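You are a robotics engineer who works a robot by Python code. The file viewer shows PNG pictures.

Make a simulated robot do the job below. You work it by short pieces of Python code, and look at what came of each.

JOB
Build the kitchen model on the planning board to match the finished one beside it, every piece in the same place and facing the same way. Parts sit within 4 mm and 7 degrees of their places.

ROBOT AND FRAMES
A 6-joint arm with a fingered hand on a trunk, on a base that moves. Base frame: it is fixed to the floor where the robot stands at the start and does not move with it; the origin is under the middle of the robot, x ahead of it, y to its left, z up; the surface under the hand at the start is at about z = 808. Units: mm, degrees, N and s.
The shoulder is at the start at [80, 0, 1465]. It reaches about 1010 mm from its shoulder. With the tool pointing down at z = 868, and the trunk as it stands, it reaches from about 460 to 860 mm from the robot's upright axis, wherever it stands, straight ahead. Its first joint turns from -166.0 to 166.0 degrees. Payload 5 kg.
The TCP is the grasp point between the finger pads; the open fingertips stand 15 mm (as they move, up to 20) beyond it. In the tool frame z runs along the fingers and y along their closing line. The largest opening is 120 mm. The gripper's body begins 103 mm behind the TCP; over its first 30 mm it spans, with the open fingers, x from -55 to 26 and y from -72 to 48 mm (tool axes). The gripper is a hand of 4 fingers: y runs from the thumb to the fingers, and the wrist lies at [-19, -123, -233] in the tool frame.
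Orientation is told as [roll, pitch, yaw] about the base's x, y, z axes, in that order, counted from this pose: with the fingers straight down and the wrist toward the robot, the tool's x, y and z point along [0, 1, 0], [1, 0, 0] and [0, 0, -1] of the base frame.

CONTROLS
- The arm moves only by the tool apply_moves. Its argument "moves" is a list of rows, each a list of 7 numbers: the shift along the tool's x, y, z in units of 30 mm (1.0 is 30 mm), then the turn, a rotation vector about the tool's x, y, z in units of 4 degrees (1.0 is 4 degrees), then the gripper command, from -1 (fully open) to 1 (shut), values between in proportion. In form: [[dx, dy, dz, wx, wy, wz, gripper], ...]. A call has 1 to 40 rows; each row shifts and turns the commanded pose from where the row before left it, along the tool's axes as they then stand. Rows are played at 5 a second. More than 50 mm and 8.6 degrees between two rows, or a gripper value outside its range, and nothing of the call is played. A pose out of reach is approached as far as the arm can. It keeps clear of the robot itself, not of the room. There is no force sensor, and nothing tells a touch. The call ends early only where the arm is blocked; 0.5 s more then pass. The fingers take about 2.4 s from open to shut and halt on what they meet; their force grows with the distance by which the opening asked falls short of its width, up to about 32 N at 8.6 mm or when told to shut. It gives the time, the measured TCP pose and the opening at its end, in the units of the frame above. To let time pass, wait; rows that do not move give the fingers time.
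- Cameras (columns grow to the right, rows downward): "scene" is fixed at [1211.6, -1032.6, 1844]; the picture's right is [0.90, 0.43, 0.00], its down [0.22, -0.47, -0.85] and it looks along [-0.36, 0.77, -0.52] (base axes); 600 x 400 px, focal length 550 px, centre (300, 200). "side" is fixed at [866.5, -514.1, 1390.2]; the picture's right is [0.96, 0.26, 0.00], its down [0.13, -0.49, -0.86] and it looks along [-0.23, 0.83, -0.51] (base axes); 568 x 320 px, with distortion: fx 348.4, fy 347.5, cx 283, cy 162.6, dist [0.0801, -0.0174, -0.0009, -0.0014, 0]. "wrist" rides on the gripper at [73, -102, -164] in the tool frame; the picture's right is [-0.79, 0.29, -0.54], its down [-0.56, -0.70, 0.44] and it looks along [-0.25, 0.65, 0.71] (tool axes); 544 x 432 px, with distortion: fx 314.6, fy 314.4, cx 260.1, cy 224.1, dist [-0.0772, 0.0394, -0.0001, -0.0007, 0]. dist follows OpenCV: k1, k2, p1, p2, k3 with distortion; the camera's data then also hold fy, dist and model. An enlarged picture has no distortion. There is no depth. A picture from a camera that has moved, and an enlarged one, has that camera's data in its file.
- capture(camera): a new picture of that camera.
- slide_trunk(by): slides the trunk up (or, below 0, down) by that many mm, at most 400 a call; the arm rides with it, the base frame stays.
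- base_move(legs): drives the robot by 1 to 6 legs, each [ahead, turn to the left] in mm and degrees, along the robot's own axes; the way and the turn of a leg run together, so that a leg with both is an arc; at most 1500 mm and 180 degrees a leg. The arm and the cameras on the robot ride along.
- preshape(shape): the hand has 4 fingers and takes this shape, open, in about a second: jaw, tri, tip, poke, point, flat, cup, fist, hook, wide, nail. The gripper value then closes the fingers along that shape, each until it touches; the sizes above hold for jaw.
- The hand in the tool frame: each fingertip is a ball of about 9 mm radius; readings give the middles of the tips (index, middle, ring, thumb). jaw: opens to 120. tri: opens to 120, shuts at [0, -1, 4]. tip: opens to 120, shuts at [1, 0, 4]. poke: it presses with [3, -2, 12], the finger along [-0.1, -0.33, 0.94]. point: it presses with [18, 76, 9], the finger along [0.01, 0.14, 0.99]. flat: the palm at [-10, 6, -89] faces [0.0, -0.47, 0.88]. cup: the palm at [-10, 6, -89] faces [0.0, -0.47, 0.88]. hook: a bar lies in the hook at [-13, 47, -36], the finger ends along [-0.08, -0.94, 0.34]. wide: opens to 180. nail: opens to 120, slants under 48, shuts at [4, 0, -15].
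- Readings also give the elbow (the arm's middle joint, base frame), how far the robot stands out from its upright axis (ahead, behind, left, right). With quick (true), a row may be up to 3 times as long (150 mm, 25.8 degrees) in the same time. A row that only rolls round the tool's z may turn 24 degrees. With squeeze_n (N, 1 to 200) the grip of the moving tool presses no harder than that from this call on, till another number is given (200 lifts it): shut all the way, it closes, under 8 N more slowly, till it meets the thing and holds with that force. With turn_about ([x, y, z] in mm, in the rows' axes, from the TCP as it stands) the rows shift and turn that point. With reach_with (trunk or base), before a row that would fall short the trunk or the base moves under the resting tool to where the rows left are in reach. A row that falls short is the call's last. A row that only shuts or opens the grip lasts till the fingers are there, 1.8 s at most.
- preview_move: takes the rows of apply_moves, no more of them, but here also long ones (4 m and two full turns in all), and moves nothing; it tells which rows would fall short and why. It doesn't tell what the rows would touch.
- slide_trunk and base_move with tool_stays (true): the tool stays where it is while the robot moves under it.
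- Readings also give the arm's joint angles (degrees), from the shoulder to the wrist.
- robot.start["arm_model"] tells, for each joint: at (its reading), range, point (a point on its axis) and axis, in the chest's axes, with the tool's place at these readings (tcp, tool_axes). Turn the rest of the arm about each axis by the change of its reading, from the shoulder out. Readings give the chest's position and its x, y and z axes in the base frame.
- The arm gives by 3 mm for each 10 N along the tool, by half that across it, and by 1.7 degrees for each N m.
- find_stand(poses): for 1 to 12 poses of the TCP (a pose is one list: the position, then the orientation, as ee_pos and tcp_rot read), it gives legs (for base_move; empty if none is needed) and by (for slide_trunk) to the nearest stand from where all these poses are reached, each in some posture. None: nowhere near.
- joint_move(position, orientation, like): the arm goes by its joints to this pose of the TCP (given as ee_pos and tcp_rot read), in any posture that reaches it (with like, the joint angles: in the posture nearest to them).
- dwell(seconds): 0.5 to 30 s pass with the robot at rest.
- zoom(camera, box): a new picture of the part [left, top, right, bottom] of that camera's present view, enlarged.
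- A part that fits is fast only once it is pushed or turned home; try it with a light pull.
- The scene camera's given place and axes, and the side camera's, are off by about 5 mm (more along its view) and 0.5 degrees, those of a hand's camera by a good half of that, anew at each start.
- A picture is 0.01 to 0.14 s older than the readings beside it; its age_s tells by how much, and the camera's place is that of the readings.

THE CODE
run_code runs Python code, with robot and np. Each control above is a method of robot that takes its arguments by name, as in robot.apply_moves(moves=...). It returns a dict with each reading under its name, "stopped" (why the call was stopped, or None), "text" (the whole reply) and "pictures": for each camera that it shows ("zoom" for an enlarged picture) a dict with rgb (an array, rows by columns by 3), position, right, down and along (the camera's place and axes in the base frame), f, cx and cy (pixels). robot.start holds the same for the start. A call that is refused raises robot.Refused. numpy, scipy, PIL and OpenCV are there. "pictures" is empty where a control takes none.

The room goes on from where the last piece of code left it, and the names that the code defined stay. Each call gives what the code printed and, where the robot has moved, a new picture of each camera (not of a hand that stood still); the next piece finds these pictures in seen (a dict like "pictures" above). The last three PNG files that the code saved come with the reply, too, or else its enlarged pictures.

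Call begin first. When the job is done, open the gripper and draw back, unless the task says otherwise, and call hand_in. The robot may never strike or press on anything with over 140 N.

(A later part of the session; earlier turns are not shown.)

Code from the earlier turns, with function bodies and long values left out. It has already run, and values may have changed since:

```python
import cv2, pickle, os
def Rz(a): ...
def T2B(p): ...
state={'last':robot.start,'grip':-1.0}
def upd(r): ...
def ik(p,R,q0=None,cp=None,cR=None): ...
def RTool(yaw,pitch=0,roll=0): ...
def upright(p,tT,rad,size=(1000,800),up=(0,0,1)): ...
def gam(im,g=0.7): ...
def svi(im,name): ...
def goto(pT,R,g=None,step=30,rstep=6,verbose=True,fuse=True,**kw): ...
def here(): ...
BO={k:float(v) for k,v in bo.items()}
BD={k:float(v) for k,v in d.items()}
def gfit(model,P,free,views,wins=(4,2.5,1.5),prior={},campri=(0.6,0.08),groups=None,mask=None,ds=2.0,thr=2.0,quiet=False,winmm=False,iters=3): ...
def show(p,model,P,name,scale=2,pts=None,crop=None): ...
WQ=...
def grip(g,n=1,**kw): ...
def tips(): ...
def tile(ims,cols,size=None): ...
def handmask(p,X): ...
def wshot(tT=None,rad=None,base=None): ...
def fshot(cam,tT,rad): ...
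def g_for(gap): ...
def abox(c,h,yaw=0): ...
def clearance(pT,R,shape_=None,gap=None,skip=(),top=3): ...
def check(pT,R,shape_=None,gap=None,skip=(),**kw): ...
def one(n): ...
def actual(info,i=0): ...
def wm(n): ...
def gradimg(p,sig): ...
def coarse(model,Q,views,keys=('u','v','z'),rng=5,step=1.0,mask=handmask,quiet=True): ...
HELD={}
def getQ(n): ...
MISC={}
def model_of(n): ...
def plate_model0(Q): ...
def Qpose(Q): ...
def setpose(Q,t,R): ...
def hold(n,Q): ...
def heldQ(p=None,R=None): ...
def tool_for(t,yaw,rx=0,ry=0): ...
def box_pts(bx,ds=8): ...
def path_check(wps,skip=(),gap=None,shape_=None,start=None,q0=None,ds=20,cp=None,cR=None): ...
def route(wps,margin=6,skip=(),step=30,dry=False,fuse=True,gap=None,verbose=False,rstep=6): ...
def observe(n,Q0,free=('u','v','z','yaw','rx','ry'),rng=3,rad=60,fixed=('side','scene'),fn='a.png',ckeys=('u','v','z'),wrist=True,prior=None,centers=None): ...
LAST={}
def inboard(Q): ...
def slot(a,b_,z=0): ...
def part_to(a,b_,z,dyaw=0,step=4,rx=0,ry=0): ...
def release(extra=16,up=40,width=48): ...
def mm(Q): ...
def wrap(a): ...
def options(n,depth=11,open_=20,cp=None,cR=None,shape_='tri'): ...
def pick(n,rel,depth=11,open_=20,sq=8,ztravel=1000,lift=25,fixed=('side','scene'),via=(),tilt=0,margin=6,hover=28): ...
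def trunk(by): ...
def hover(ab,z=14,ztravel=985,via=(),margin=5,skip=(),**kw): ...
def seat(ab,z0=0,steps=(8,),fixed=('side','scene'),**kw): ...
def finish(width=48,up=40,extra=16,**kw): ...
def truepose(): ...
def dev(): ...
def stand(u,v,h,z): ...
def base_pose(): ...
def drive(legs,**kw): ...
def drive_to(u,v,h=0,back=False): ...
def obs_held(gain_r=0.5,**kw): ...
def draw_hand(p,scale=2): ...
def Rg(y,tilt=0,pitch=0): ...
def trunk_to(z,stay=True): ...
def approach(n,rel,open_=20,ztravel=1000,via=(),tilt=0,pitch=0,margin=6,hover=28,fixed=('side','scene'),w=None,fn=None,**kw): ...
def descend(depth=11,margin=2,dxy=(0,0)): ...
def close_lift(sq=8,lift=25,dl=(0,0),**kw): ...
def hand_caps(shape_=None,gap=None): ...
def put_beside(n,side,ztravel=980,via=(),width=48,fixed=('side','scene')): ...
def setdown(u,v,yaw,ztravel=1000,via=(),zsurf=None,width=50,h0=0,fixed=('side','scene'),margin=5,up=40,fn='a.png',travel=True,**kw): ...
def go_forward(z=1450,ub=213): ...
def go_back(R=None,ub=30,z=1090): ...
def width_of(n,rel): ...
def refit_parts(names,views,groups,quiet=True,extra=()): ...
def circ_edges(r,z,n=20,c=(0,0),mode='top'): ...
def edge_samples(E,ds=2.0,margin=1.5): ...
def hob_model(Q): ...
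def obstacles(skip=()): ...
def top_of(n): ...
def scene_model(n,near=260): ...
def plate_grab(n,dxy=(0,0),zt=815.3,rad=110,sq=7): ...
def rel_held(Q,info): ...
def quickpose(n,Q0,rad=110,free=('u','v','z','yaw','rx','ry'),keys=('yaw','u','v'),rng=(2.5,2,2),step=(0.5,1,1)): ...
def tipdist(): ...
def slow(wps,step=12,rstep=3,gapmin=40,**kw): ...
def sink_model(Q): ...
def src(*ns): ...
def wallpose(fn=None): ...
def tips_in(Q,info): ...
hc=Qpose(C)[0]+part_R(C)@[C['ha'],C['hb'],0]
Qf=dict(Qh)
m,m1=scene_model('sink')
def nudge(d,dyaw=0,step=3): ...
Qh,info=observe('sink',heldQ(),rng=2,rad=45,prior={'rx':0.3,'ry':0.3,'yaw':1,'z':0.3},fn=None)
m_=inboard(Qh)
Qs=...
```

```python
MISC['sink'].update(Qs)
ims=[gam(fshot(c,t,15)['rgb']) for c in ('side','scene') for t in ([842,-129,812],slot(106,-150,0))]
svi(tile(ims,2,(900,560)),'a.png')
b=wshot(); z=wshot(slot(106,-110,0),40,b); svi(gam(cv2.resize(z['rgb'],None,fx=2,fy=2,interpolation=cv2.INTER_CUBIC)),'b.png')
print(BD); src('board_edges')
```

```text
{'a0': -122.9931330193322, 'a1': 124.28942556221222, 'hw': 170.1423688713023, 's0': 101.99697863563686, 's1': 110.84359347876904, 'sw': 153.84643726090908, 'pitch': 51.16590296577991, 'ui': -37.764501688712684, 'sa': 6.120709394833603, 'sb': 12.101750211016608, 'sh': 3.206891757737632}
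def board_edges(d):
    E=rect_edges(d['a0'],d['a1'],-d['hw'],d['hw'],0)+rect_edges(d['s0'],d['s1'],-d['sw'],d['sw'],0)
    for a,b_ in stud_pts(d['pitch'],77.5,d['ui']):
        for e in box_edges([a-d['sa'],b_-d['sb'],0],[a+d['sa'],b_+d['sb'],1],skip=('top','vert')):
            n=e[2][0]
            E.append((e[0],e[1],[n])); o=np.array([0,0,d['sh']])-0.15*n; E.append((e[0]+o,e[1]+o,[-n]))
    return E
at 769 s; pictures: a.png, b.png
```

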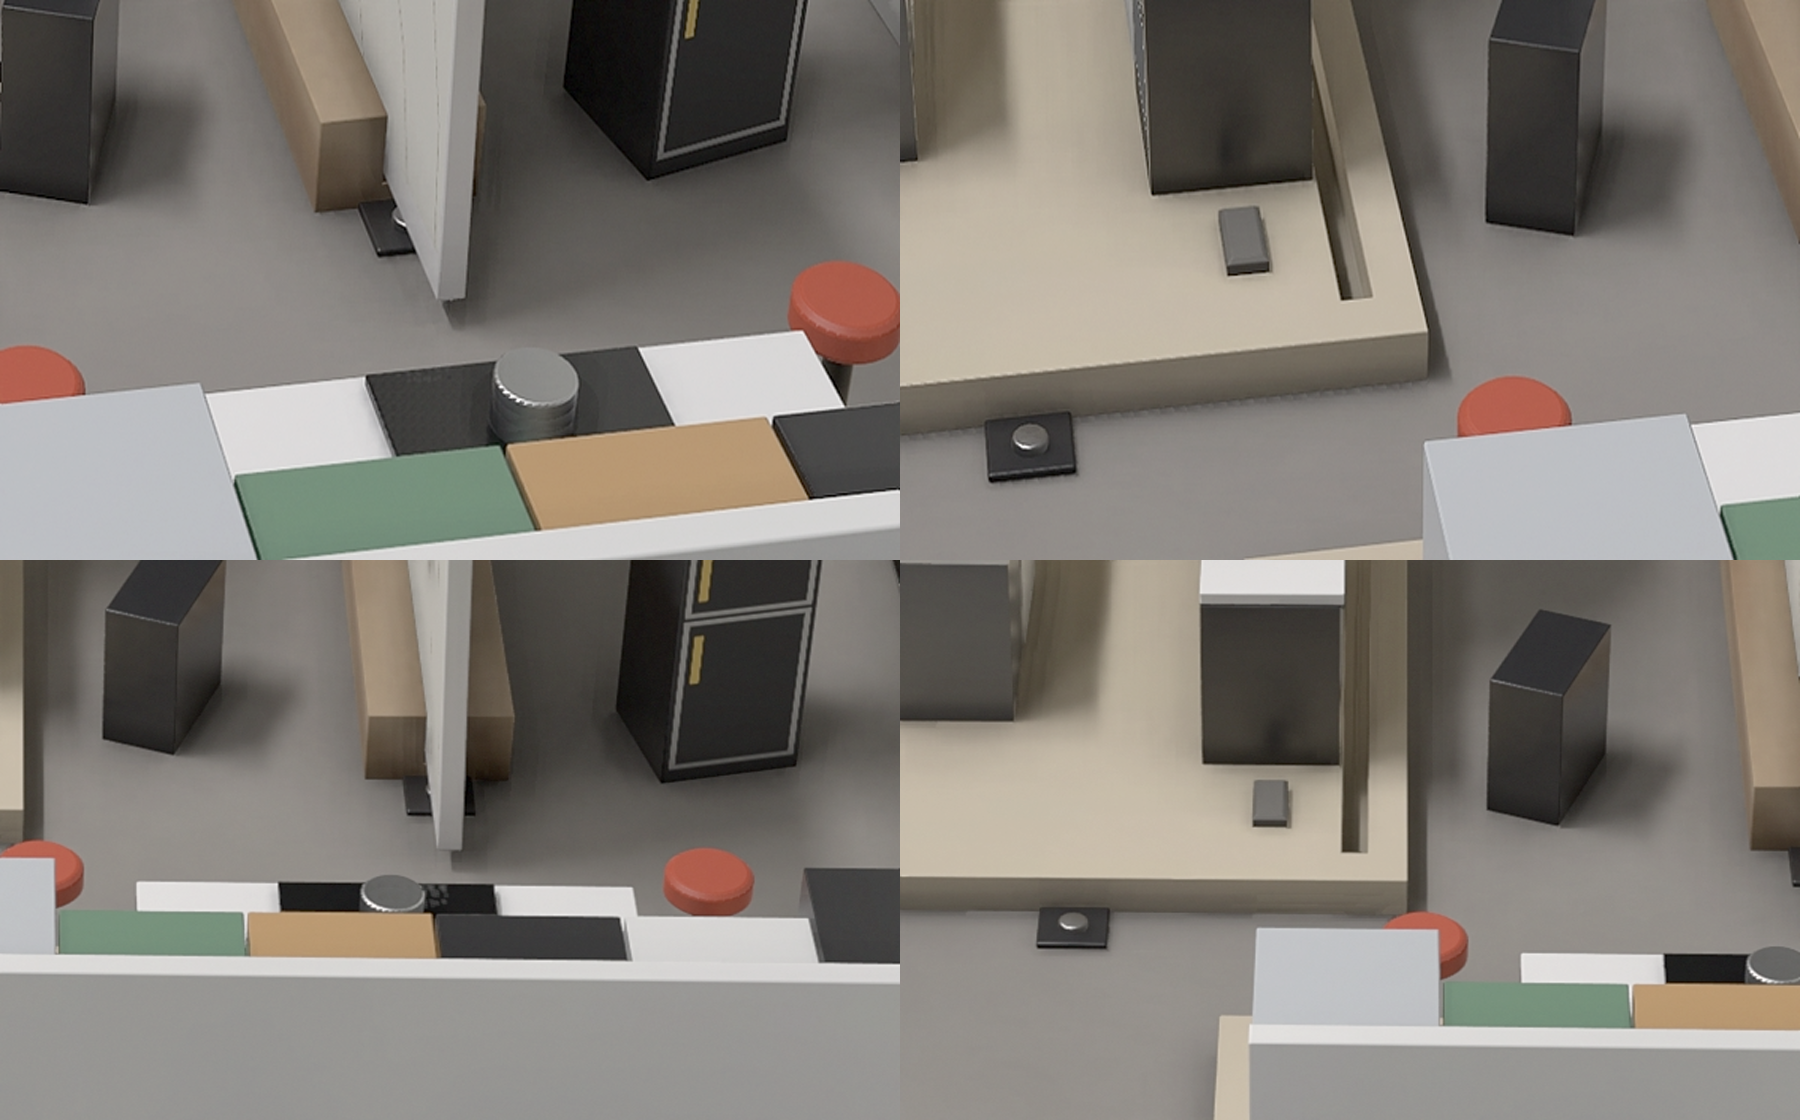

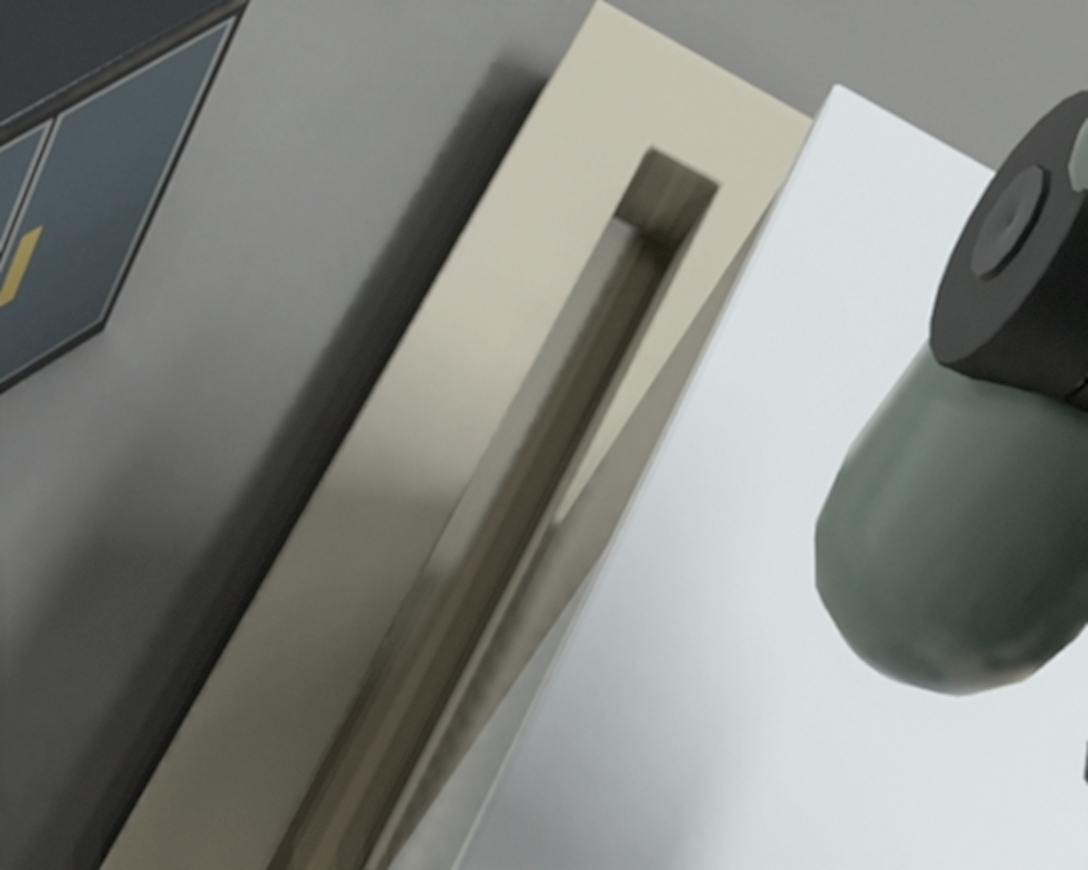

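```python
ims=[]
for c in ('side','scene'):
    for t in ([842.8,-129,812],slot(106.4,-153,0)):
        p=fshot(c,t,15); ims.append(gam(upright(p,t,12,(600,500))['rgb']))
svi(tile(ims,2),'a.png')
```

```text
at 769 s; pictures: a.png
```

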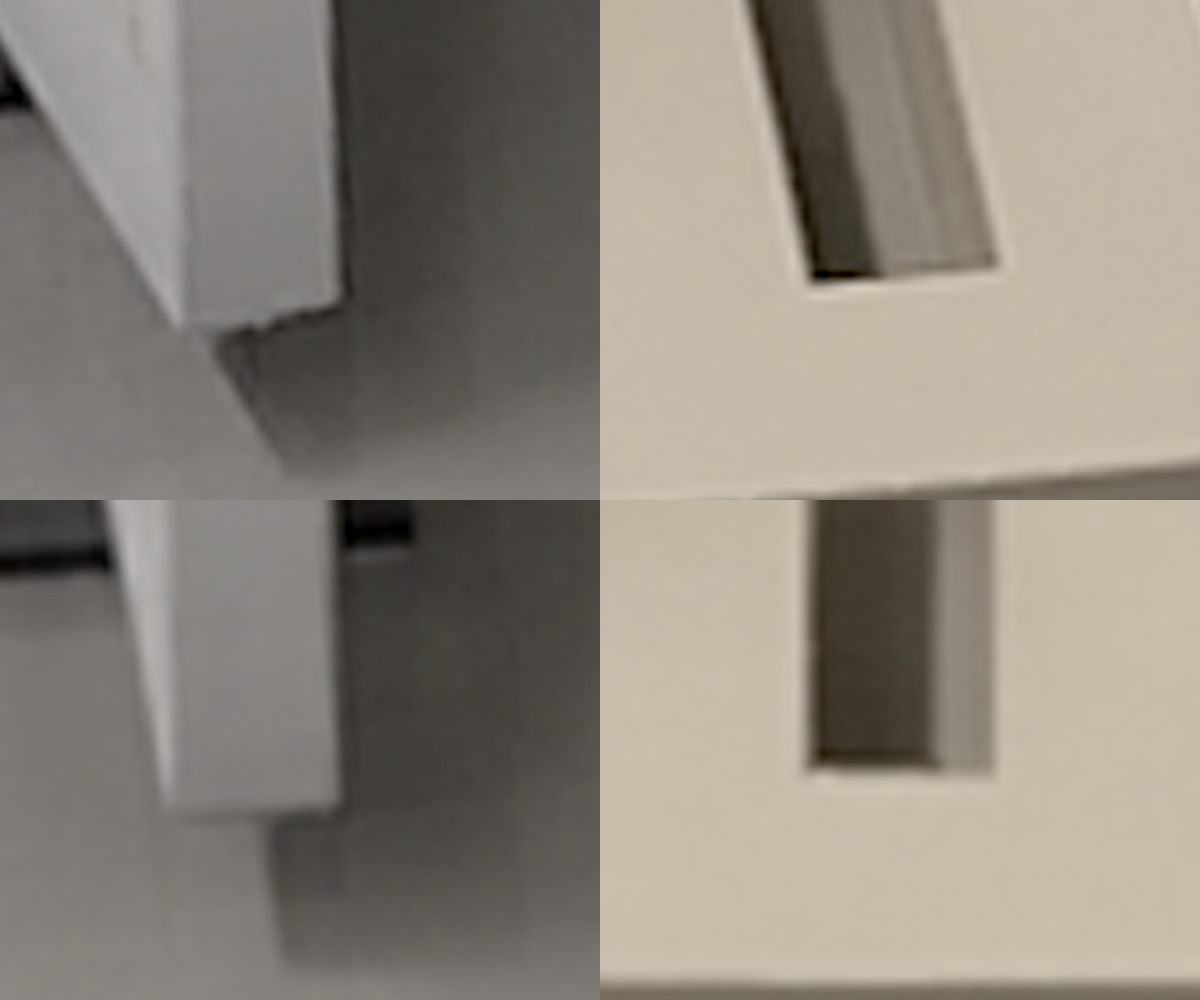

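```python
grip(g_for(40))
RW=RTool(WQ['yaw']); ztop=WQ['z']+WQ['wh']
c,h=base_pose()
pg=np.array([842.4+1,WQ['v'],ztop-12]); pf=slot(106.4+1,0,182.5-12)
for z in (1545,1480,1420):
    S=stand(c[0],c[1],h,z); q,e,pts=ik(T2B(pg+[0,0,80]),RW,[-30,25,0,90,0,-80,0],S['cp'],S['cR'])
    print(z,path_check([(pg,RW),(pg+[0,0,80],RW),(pf+[0,0,80],RW),(pf,RW)],skip=('wall',),start=(pg+[0,0,80],RW),q0=q,**S))
p_,R_=here()
route([(np.r_[p_[:2],1000],R_),([700,40,1040],RTool(-30)),([760,24,1050],RW),(pg+[-4,0,55],RW)]); upd(robot.dwell(seconds=0.5))
```

```text
1545 {'e': 0.0, 'dq': np.float64(3.8), 'clear': [(42.0, 'hand', 'tblack', 0), (56.1, 'hand', 'sink_1', 3), (70.5, 'hand', 'sink_0', 3), (80.0, 'hand', 'counter', 3)], 'q': array([ 39.3,  -5.2,   0. , 115.7,  21. , -79.8, -33.9]), 'q6': (np.float64(-93.0), np.float64(-73.5)), 'elb': np.float64(90.5)}
1480 {'e': 0.0, 'dq': np.float64(3.8), 'clear': [(42.0, 'hand', 'tblack', 0), (56.1, 'hand', 'sink_1', 3), (70.5, 'hand', 'sink_0', 3), (80.0, 'hand', 'counter', 3)], 'q': array([ 39.3,  -2. ,   0. , 123.9,  20.6, -90.5, -29.8]), 'q6': (np.float64(-104.4), np.float64(-83.3)), 'elb': np.float64(98.2)}
1420 {'e': 0.3, 'dq': np.float64(3.8), 'clear': [(42.0, 'hand', 'tblack', 0), (56.1, 'hand', 'sink_1', 3), (70.5, 'hand', 'sink_0', 3), (80.0, 'hand', 'counter', 3)], 'q': array([  39.3,    2.8,    0. ,  130.2,   21. , -100.8,  -25.8]), 'q6': (np.float64(-115.0), np.float64(-92.0)), 'elb': np.float64(103.8)}
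at [ 839.9   24.6 1044.6] err [ 0.5  0.8 -1.7] rot [0.1, -0.0, -0.06] gap 40.5 q [ 31.   17.6   0.   97.8  16.3 -81.9 -24.8]
at 777 s; pictures: scene, wrist, side
```

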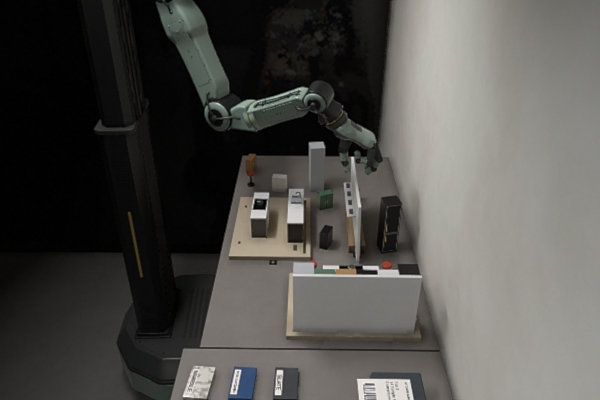

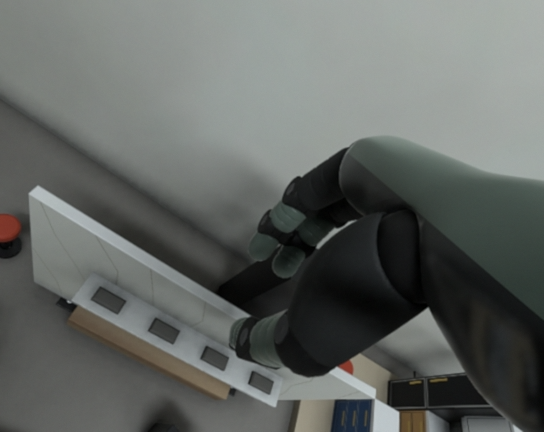

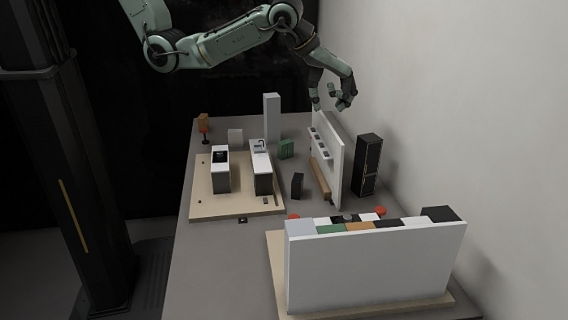

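```python
def obs_wall(Q0,free=('u','v','z','yaw','rx','ry'),rng=2,fn='a.png',wrist=True,prior=None):
    m,m1=scene_model('wall',near=330); t,R=Qpose(Q0); W=lambda b_,z:t+R@[0,b_,z]; V=[];G=[]
    if wrist:
        b=wshot(); V=[b,wshot(W(100,130),90,b)]; G=[0,0]
    for c in ('side','scene'):
        for p_ in (W(-130,25),W(-120,170),W(90,165)): V.append(fshot(c,p_,50)); G.append(-1)
    Q1=dict(Q0)
    if rng>0:
        Q1=coarse(m1,Q1,V,keys=('u','yaw','ry'),rng=(rng*1.5,1,rng*0.6),step=(0.75,0.33,0.3))
        Q1=coarse(m1,Q1,V,keys=('v','z','rx'),rng=(rng,rng,1),step=(1,1,0.33))
    Q,info=gfit(m,Q1,list(free),V,wins=(1.6,1,0.7),groups=G,mask=handmask,winmm=True,ds=1.5,campri=(0.6,0.08) if wrist else None,prior=prior or {'rx':3,'ry':3,'yaw':3})
    if fn: svi(tile([show(c,m1,Q,None) for c in info['cams'][2 if wrist else 0:]],3,(600,400)),fn)
    LAST.update(V=V,info=info,Q=Q); return Q,info
Qw,info=obs_wall(WQ,rng=0); off=actual(info)[0]-here()[0]; print(off)
WQ.update(Qw)
pg=np.array([WQ['u']-0.4+1,WQ['v'],WQ['z']+WQ['wh']-14])-0.6*off
route([(pg+[-4,0,30],RW),(pg+[-1,0,8],RW),(pg,RW)],margin=2,step=8,fuse=False); upd(robot.dwell(seconds=0.5))
Qw,info=obs_wall(WQ,rng=0); print(actual(info)[0],tips_in(Qw,info))
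```

```text
u=842.76(0.04) v=24.06(0.07) z=808.60(0.04) yaw=-0.75(0.01) rx=0.01(0.02) ry=-1.87(0.01) | n [1234, 906, 583, 1353, 911, 913, 1826, 1395] med 0.32 inl 0.66
[ 0.8  1.  -0.8]
at [842.7  23.8 991. ] err [-0.2  0.3  1.4] rot [-0.1, 0.0, -0.16] gap 40.5 q [ 31.   16.1   0.   90.5  16.9 -73.5 -27.4]
u=842.76(0.04) v=23.93(0.09) z=808.62(0.05) yaw=-0.74(0.01) rx=0.01(0.02) ry=-1.89(0.01) | n [1020, 760, 583, 1303, 824, 915, 1753, 1239] med 0.33 inl 0.64
[843.   23.3 990.7] [[36.3, 10.2, 176.4], [36.1, -12.1, 176.7], [-25.1, -0.3, 179.2]]
at 781 s; pictures: scene, wrist, side, a.png
```

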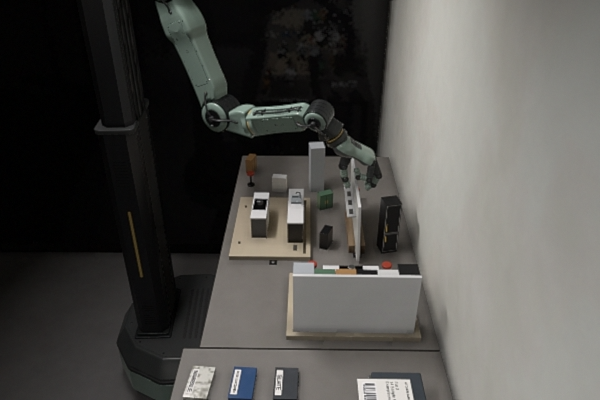

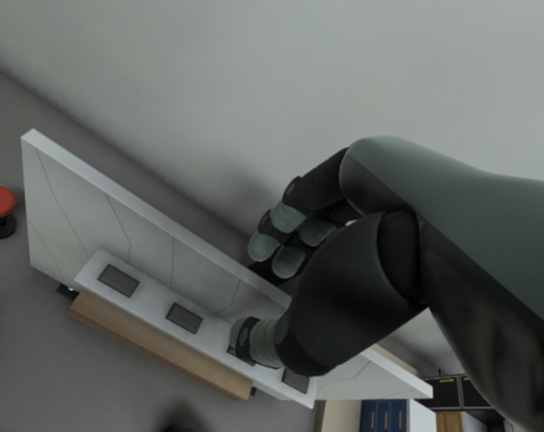

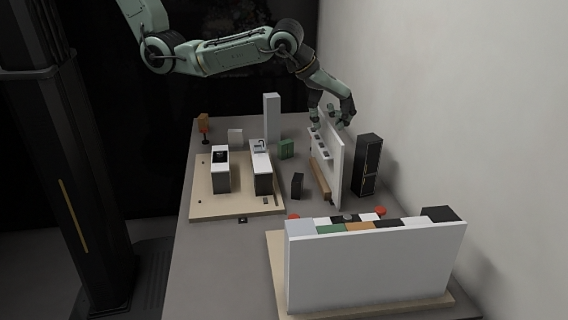

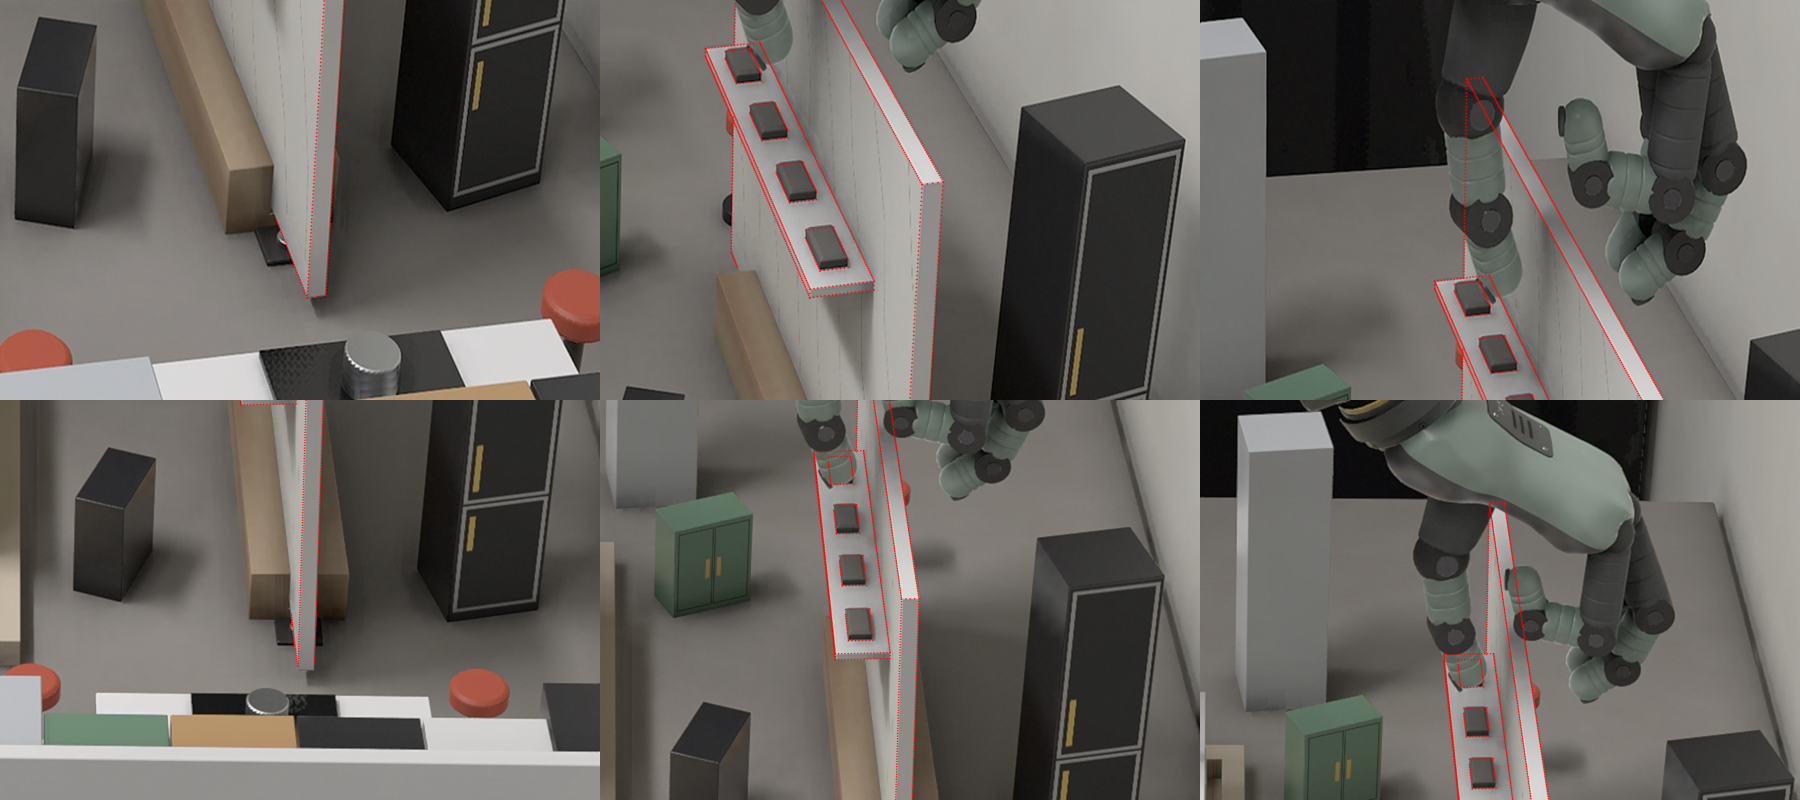

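```python
grip(g_for(24)); r=grip(1,squeeze_n=5); r=grip(1,2); upd(robot.dwell(seconds=0.5)); print(state['last']['finger_gap'],tips())
Qw,info=obs_wall({**WQ,'ry':-0.7},rng=2); print(actual(info)[0],tips_in(Qw,info))
```

```text
4.4 [[ 11.6  10.4   4.7]
 [-11.5  10.1   4.9]
 [-33.1  -6.5 -75.8]
 [  1.5 -12.3   3.2]]
u=842.67(0.04) v=23.76(0.11) z=808.79(0.06) yaw=-0.75(0.01) rx=0.02(0.02) ry=-0.49(0.01) | n [1034, 689, 585, 1329, 814, 904, 1732, 1202] med 0.34 inl 0.64
[842.9  22.8 990.9] [[12.2, 10.7, 177.4], [11.8, -12.4, 177.2], [-10.6, 0.7, 179.0]]
at 785 s; pictures: scene, wrist, side, a.png
```

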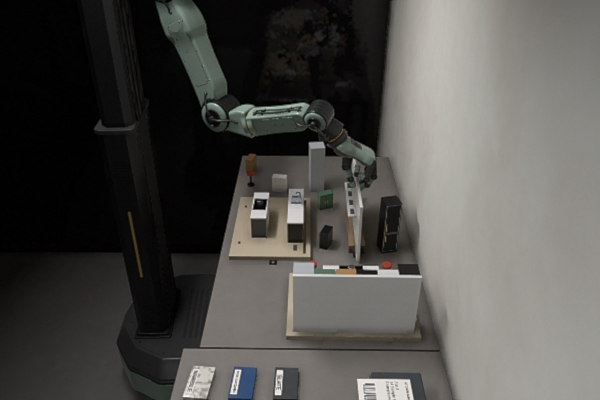

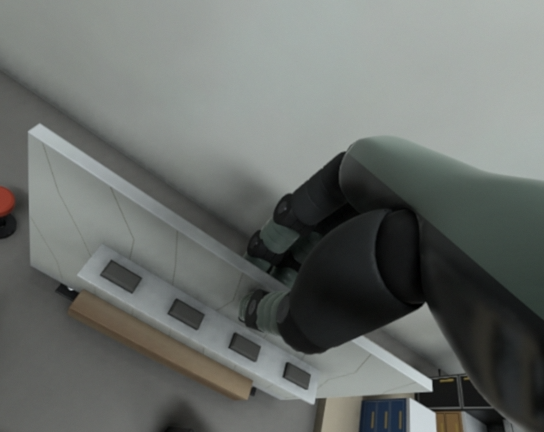

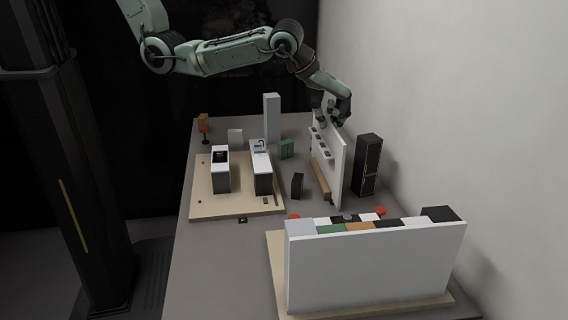

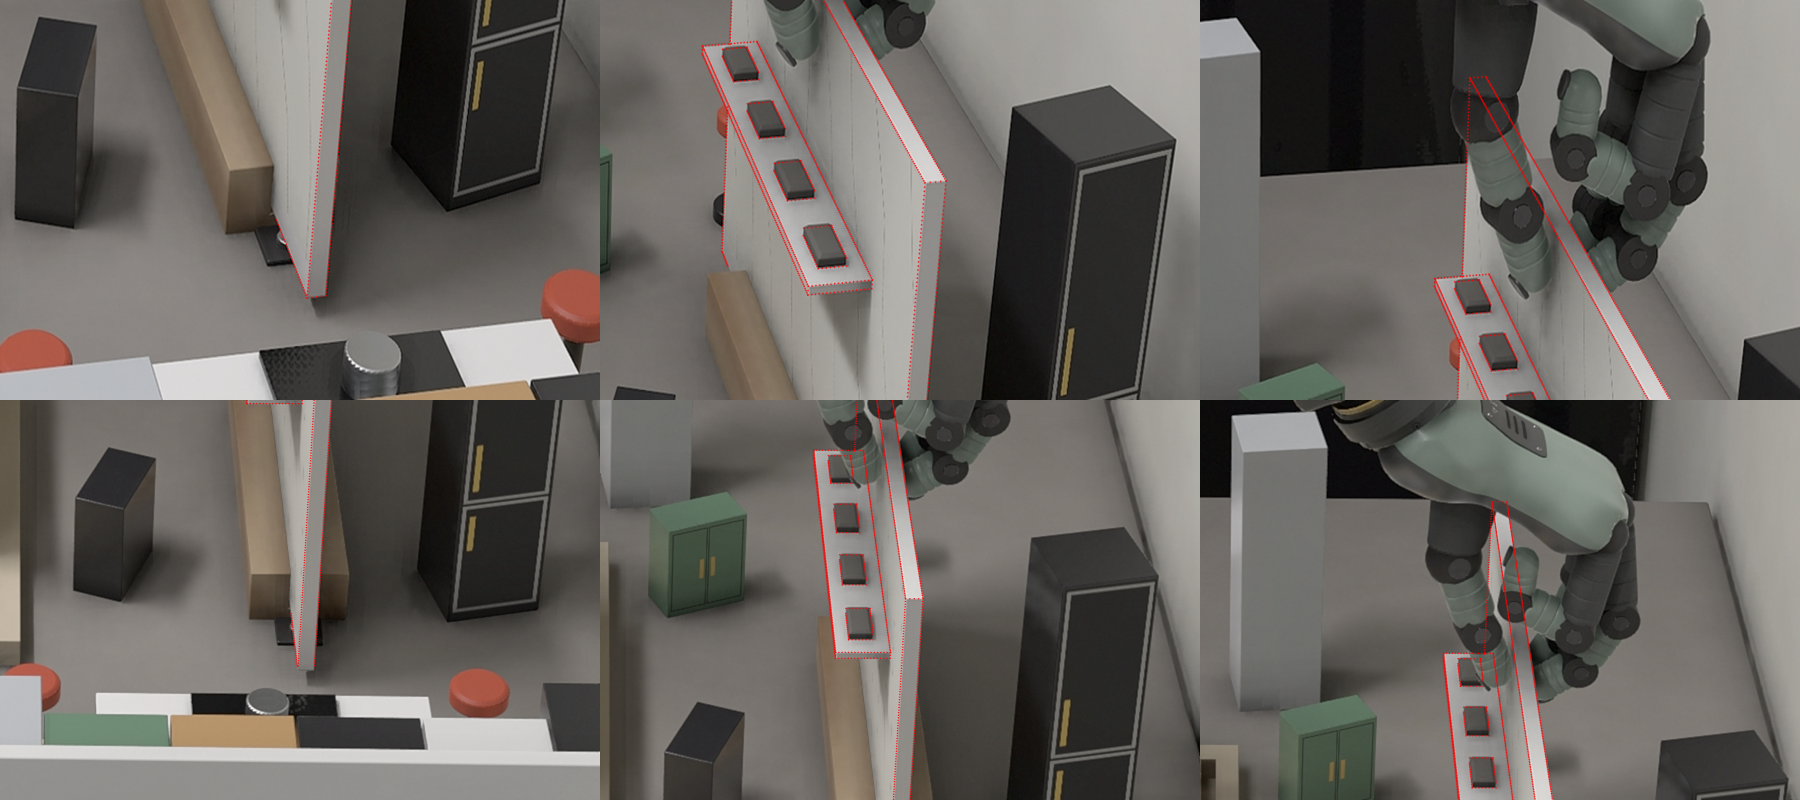

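```python
hold('wall',Qw); p_,R_=here()
goto(p_+[0.5,0,10],R_,step=3,fuse=False); upd(robot.dwell(seconds=1.0))
Qw,info=obs_wall(heldQ(),rng=2,fn=None); print(actual(info)[0],tips_in(Qw,info),state['last']['finger_gap'])
upd(robot.dwell(seconds=3.0))
Qw,info=obs_wall(Qw,rng=1); print(actual(info)[0],tips_in(Qw,info),state['last']['finger_gap'])
```

```text
at [ 843.2   23.4 1000.8] err [-0.2 -0.   1.2] rot [0.1, -0.2, -0.26] gap 4.3 q [ 31.1  16.4   0.   91.7  16.7 -74.9 -27. ]
u=842.71(0.04) v=25.17(0.11) z=817.46(0.05) yaw=-0.42(0.01) rx=0.49(0.02) ry=-0.31(0.01) | n [1031, 672, 616, 1293, 712, 956, 1529, 1106] med 0.33 inl 0.65
[ 843.5   22.8 1000. ] [[12.3, 10.7, 177.7], [11.8, -12.4, 177.7], [-10.5, 0.8, 179.3]] 4.3
u=842.67(0.04) v=25.04(0.11) z=817.54(0.05) yaw=-0.42(0.01) rx=0.49(0.02) ry=-0.31(0.01) | n [1036, 671, 607, 1287, 737, 955, 1534, 1152] med 0.34 inl 0.64
[ 843.4   22.7 1000.1] [[12.2, 10.7, 177.7], [11.7, -12.4, 177.7], [-10.5, 0.8, 179.4]] 4.3
at 791 s; pictures: scene, wrist, side, a.png
```

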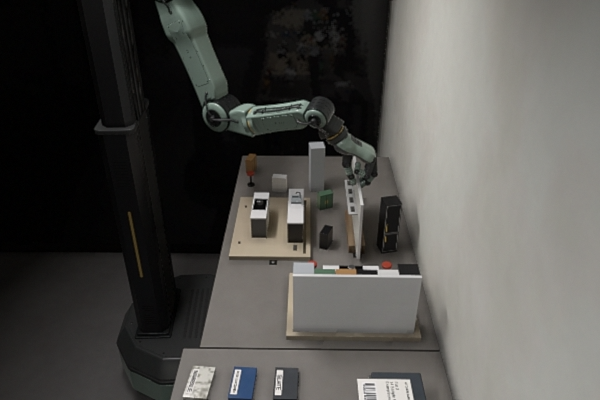

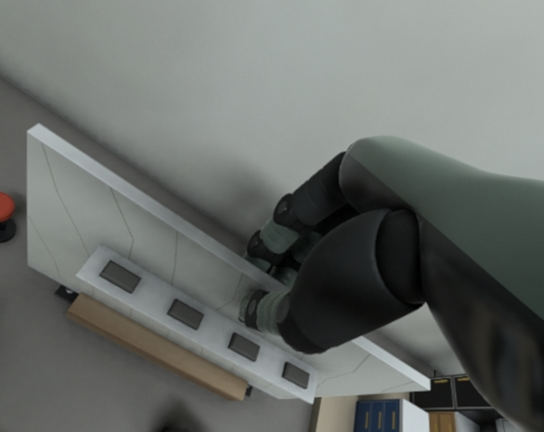

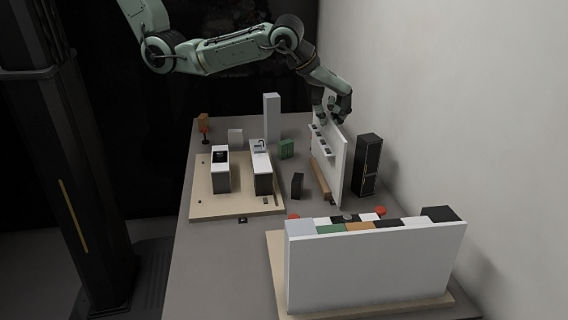

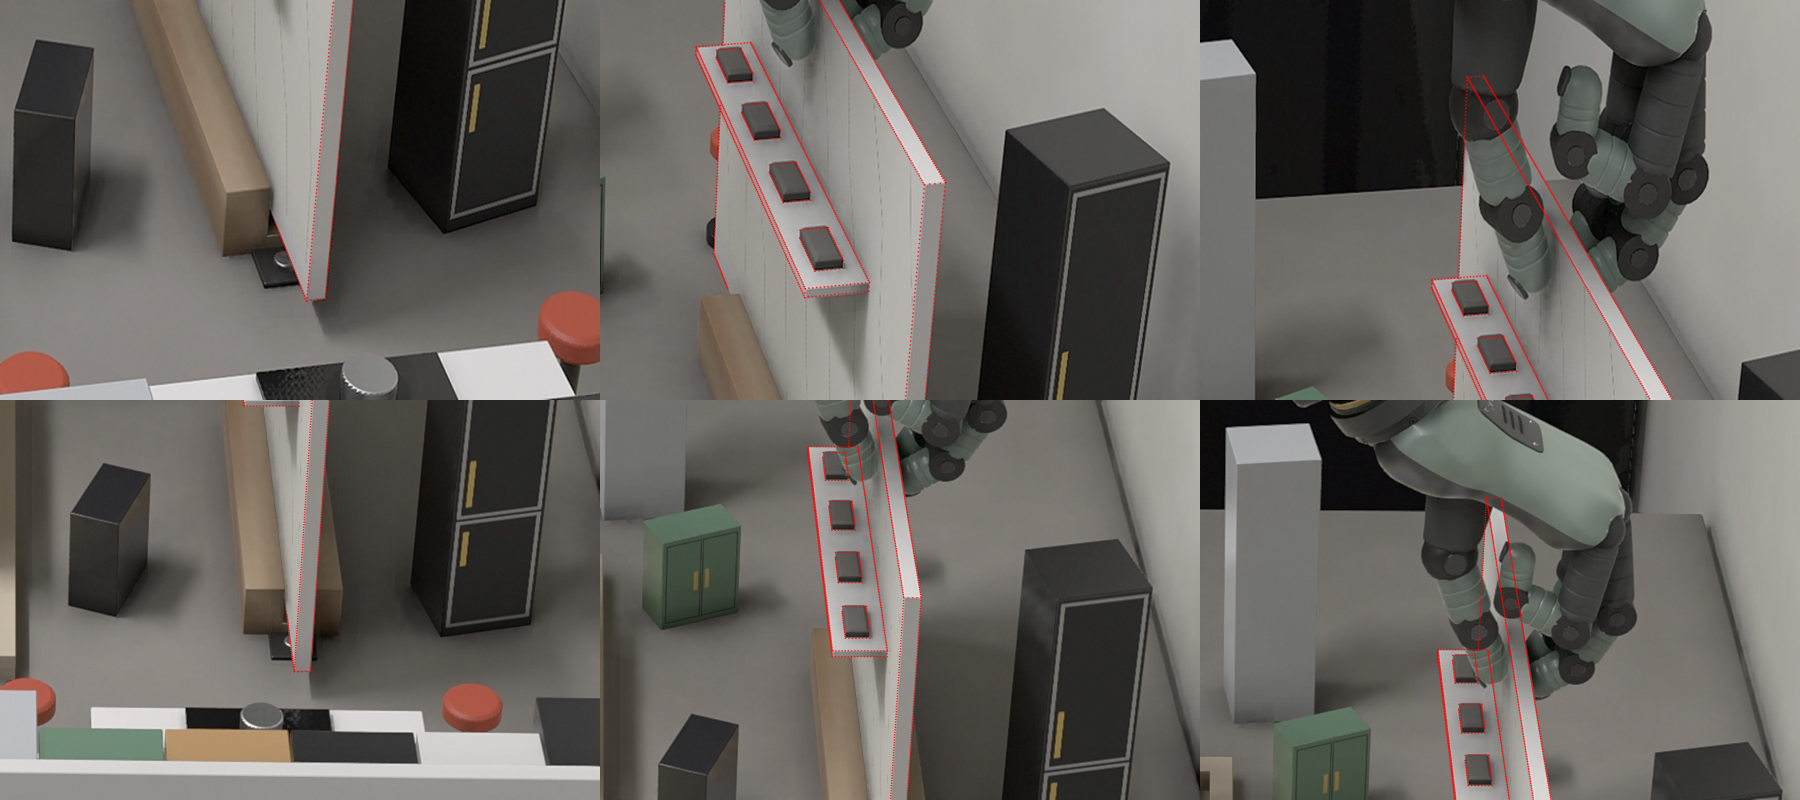

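```python
hold('wall',Qw); p_,R_=here()
goto(p_+[0,0,22],R_,step=3,fuse=False,verbose=False); goto(p_+[0,0,60],R_,step=6,fuse=False); upd(robot.dwell(seconds=1.0))
Qw,info=obs_wall(heldQ(),rng=3); print(actual(info)[0],tips_in(Qw,info),state['last']['finger_gap'])
t,R=Qpose(Qw); ims=[]
for c in ('side','scene'):
    t_=t+R@[0,-153,2]; p=fshot(c,t_,15); ims.append(gam(upright(p,t_,14,(600,500))['rgb']))
svi(tile(ims,2),'b.png')
```

```text
at [ 842.6   22.3 1059.6] err [-0.8 -1.2 -0. ] rot [-0.0, -0.2, -0.16] gap 4.3 q [ 31.1  18.9   0.   98.6  16.2 -83.8 -24.3]
u=842.88(0.03) v=22.75(0.11) z=877.51(0.05) yaw=-1.61(0.01) rx=-0.19(0.02) ry=-0.26(0.01) | n [1189, 786, 859, 1171, 687, 1202, 1226, 781] med 0.32 inl 0.63
[ 843.8   22.1 1060.2] [[12.0, 10.5, 178.0], [11.9, -11.4, 178.1], [-10.5, 0.1, 179.5]] 4.3
at 795 s; pictures: scene, wrist, side, a.png, b.png
```

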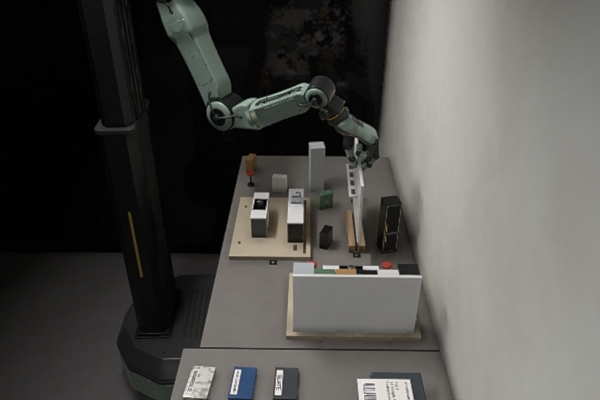

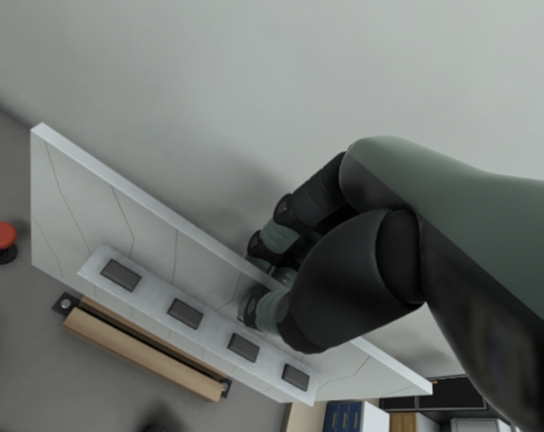

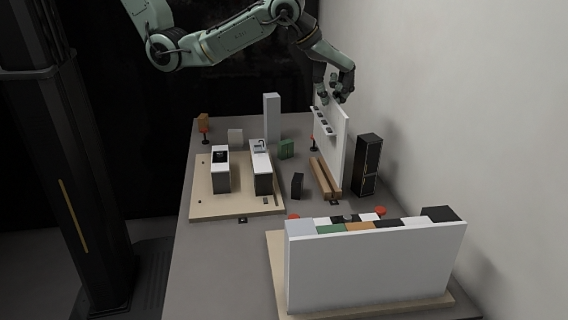

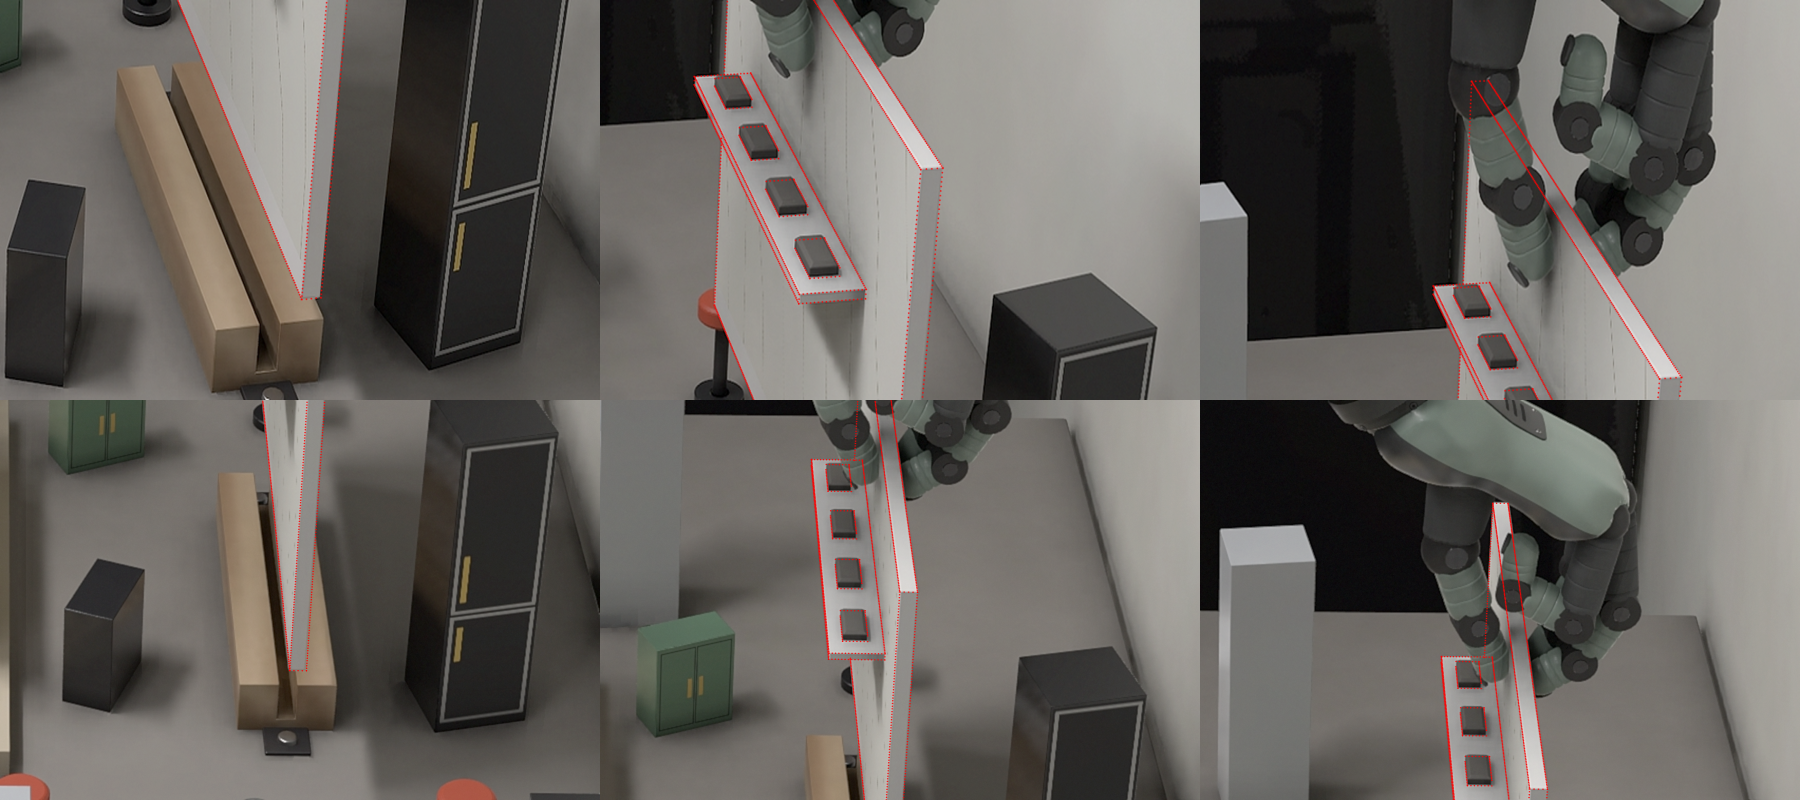

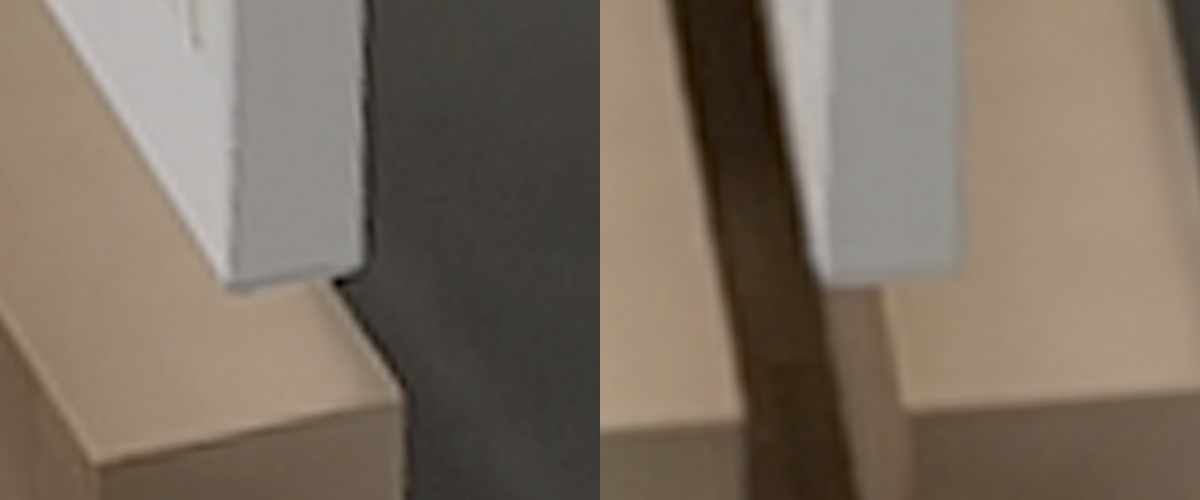

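```python
hold('wall',Qw)
wp=[tool_for([780,45,880],BO['yaw']),tool_for(slot(119,0,64),BO['yaw']),tool_for(slot(117,0,20),BO['yaw'])]
route(wp,dry=True)
slow(wp,step=8,rstep=1.5,gapmin=2.5,margin=4); upd(robot.dwell(seconds=1.0))
Qw,info=obs_wall(heldQ(),rng=3); print(inboard(Qw),tips_in(Qw,info),state['last']['finger_gap'])
```

```text
route {'e': 0.0, 'dq': np.float64(4.5), 'clear': [(10.9, 'held', 'counter', 2), (11.1, 'held', 'green', 2), (11.5, 'held', 'dish', 2), (11.5, 'held', 'orange', 2)], 'q': array([ 38.4,  -2.2,   0. , 118.6,  20.7, -85.5, -31.6]), 'q6': (np.float64(-92.7), np.float64(-85.5)), 'elb': np.float64(103.0)}
at [ 781.8   44.3 1062.1] err [ 0.5 -0.8 -0. ] rot [0.2, -0.05, 0.0] gap 4.2 q [ 32.8  11.    0.  110.5  17.8 -88.7 -25.1]
at [ 696.    55.4 1062.4] err [ 0.2 -0.9  0.9] rot [0.21, -0.15, 0.0] gap 4.2 q [ 38.2   0.9   0.  123.2  20.7 -92.7 -28.5]
at [ 693.6   57.5 1017.8] err [-0.2  1.1  0.3] rot [0.3, 0.05, -0.0] gap 4.2 q [ 38.4  -2.1   0.  118.3  20.9 -85.5 -31.5]
u=687.27(0.04) v=59.73(0.08) z=834.72(0.08) yaw=0.15(0.01) rx=0.71(0.03) ry=1.34(0.01) | n [1635, 1088, 944, 1184, 601, 1155, 1263, 537] med 0.33 inl 0.65
[111.72, 3.36, 19.38, 0.92, 0.71, 1.34] [[12.0, 10.7, 178.6], [11.2, -12.8, 178.5], [-10.7, 0.6, 179.7]] 4.2
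at 803 s; pictures: scene, wrist, side, a.png
```

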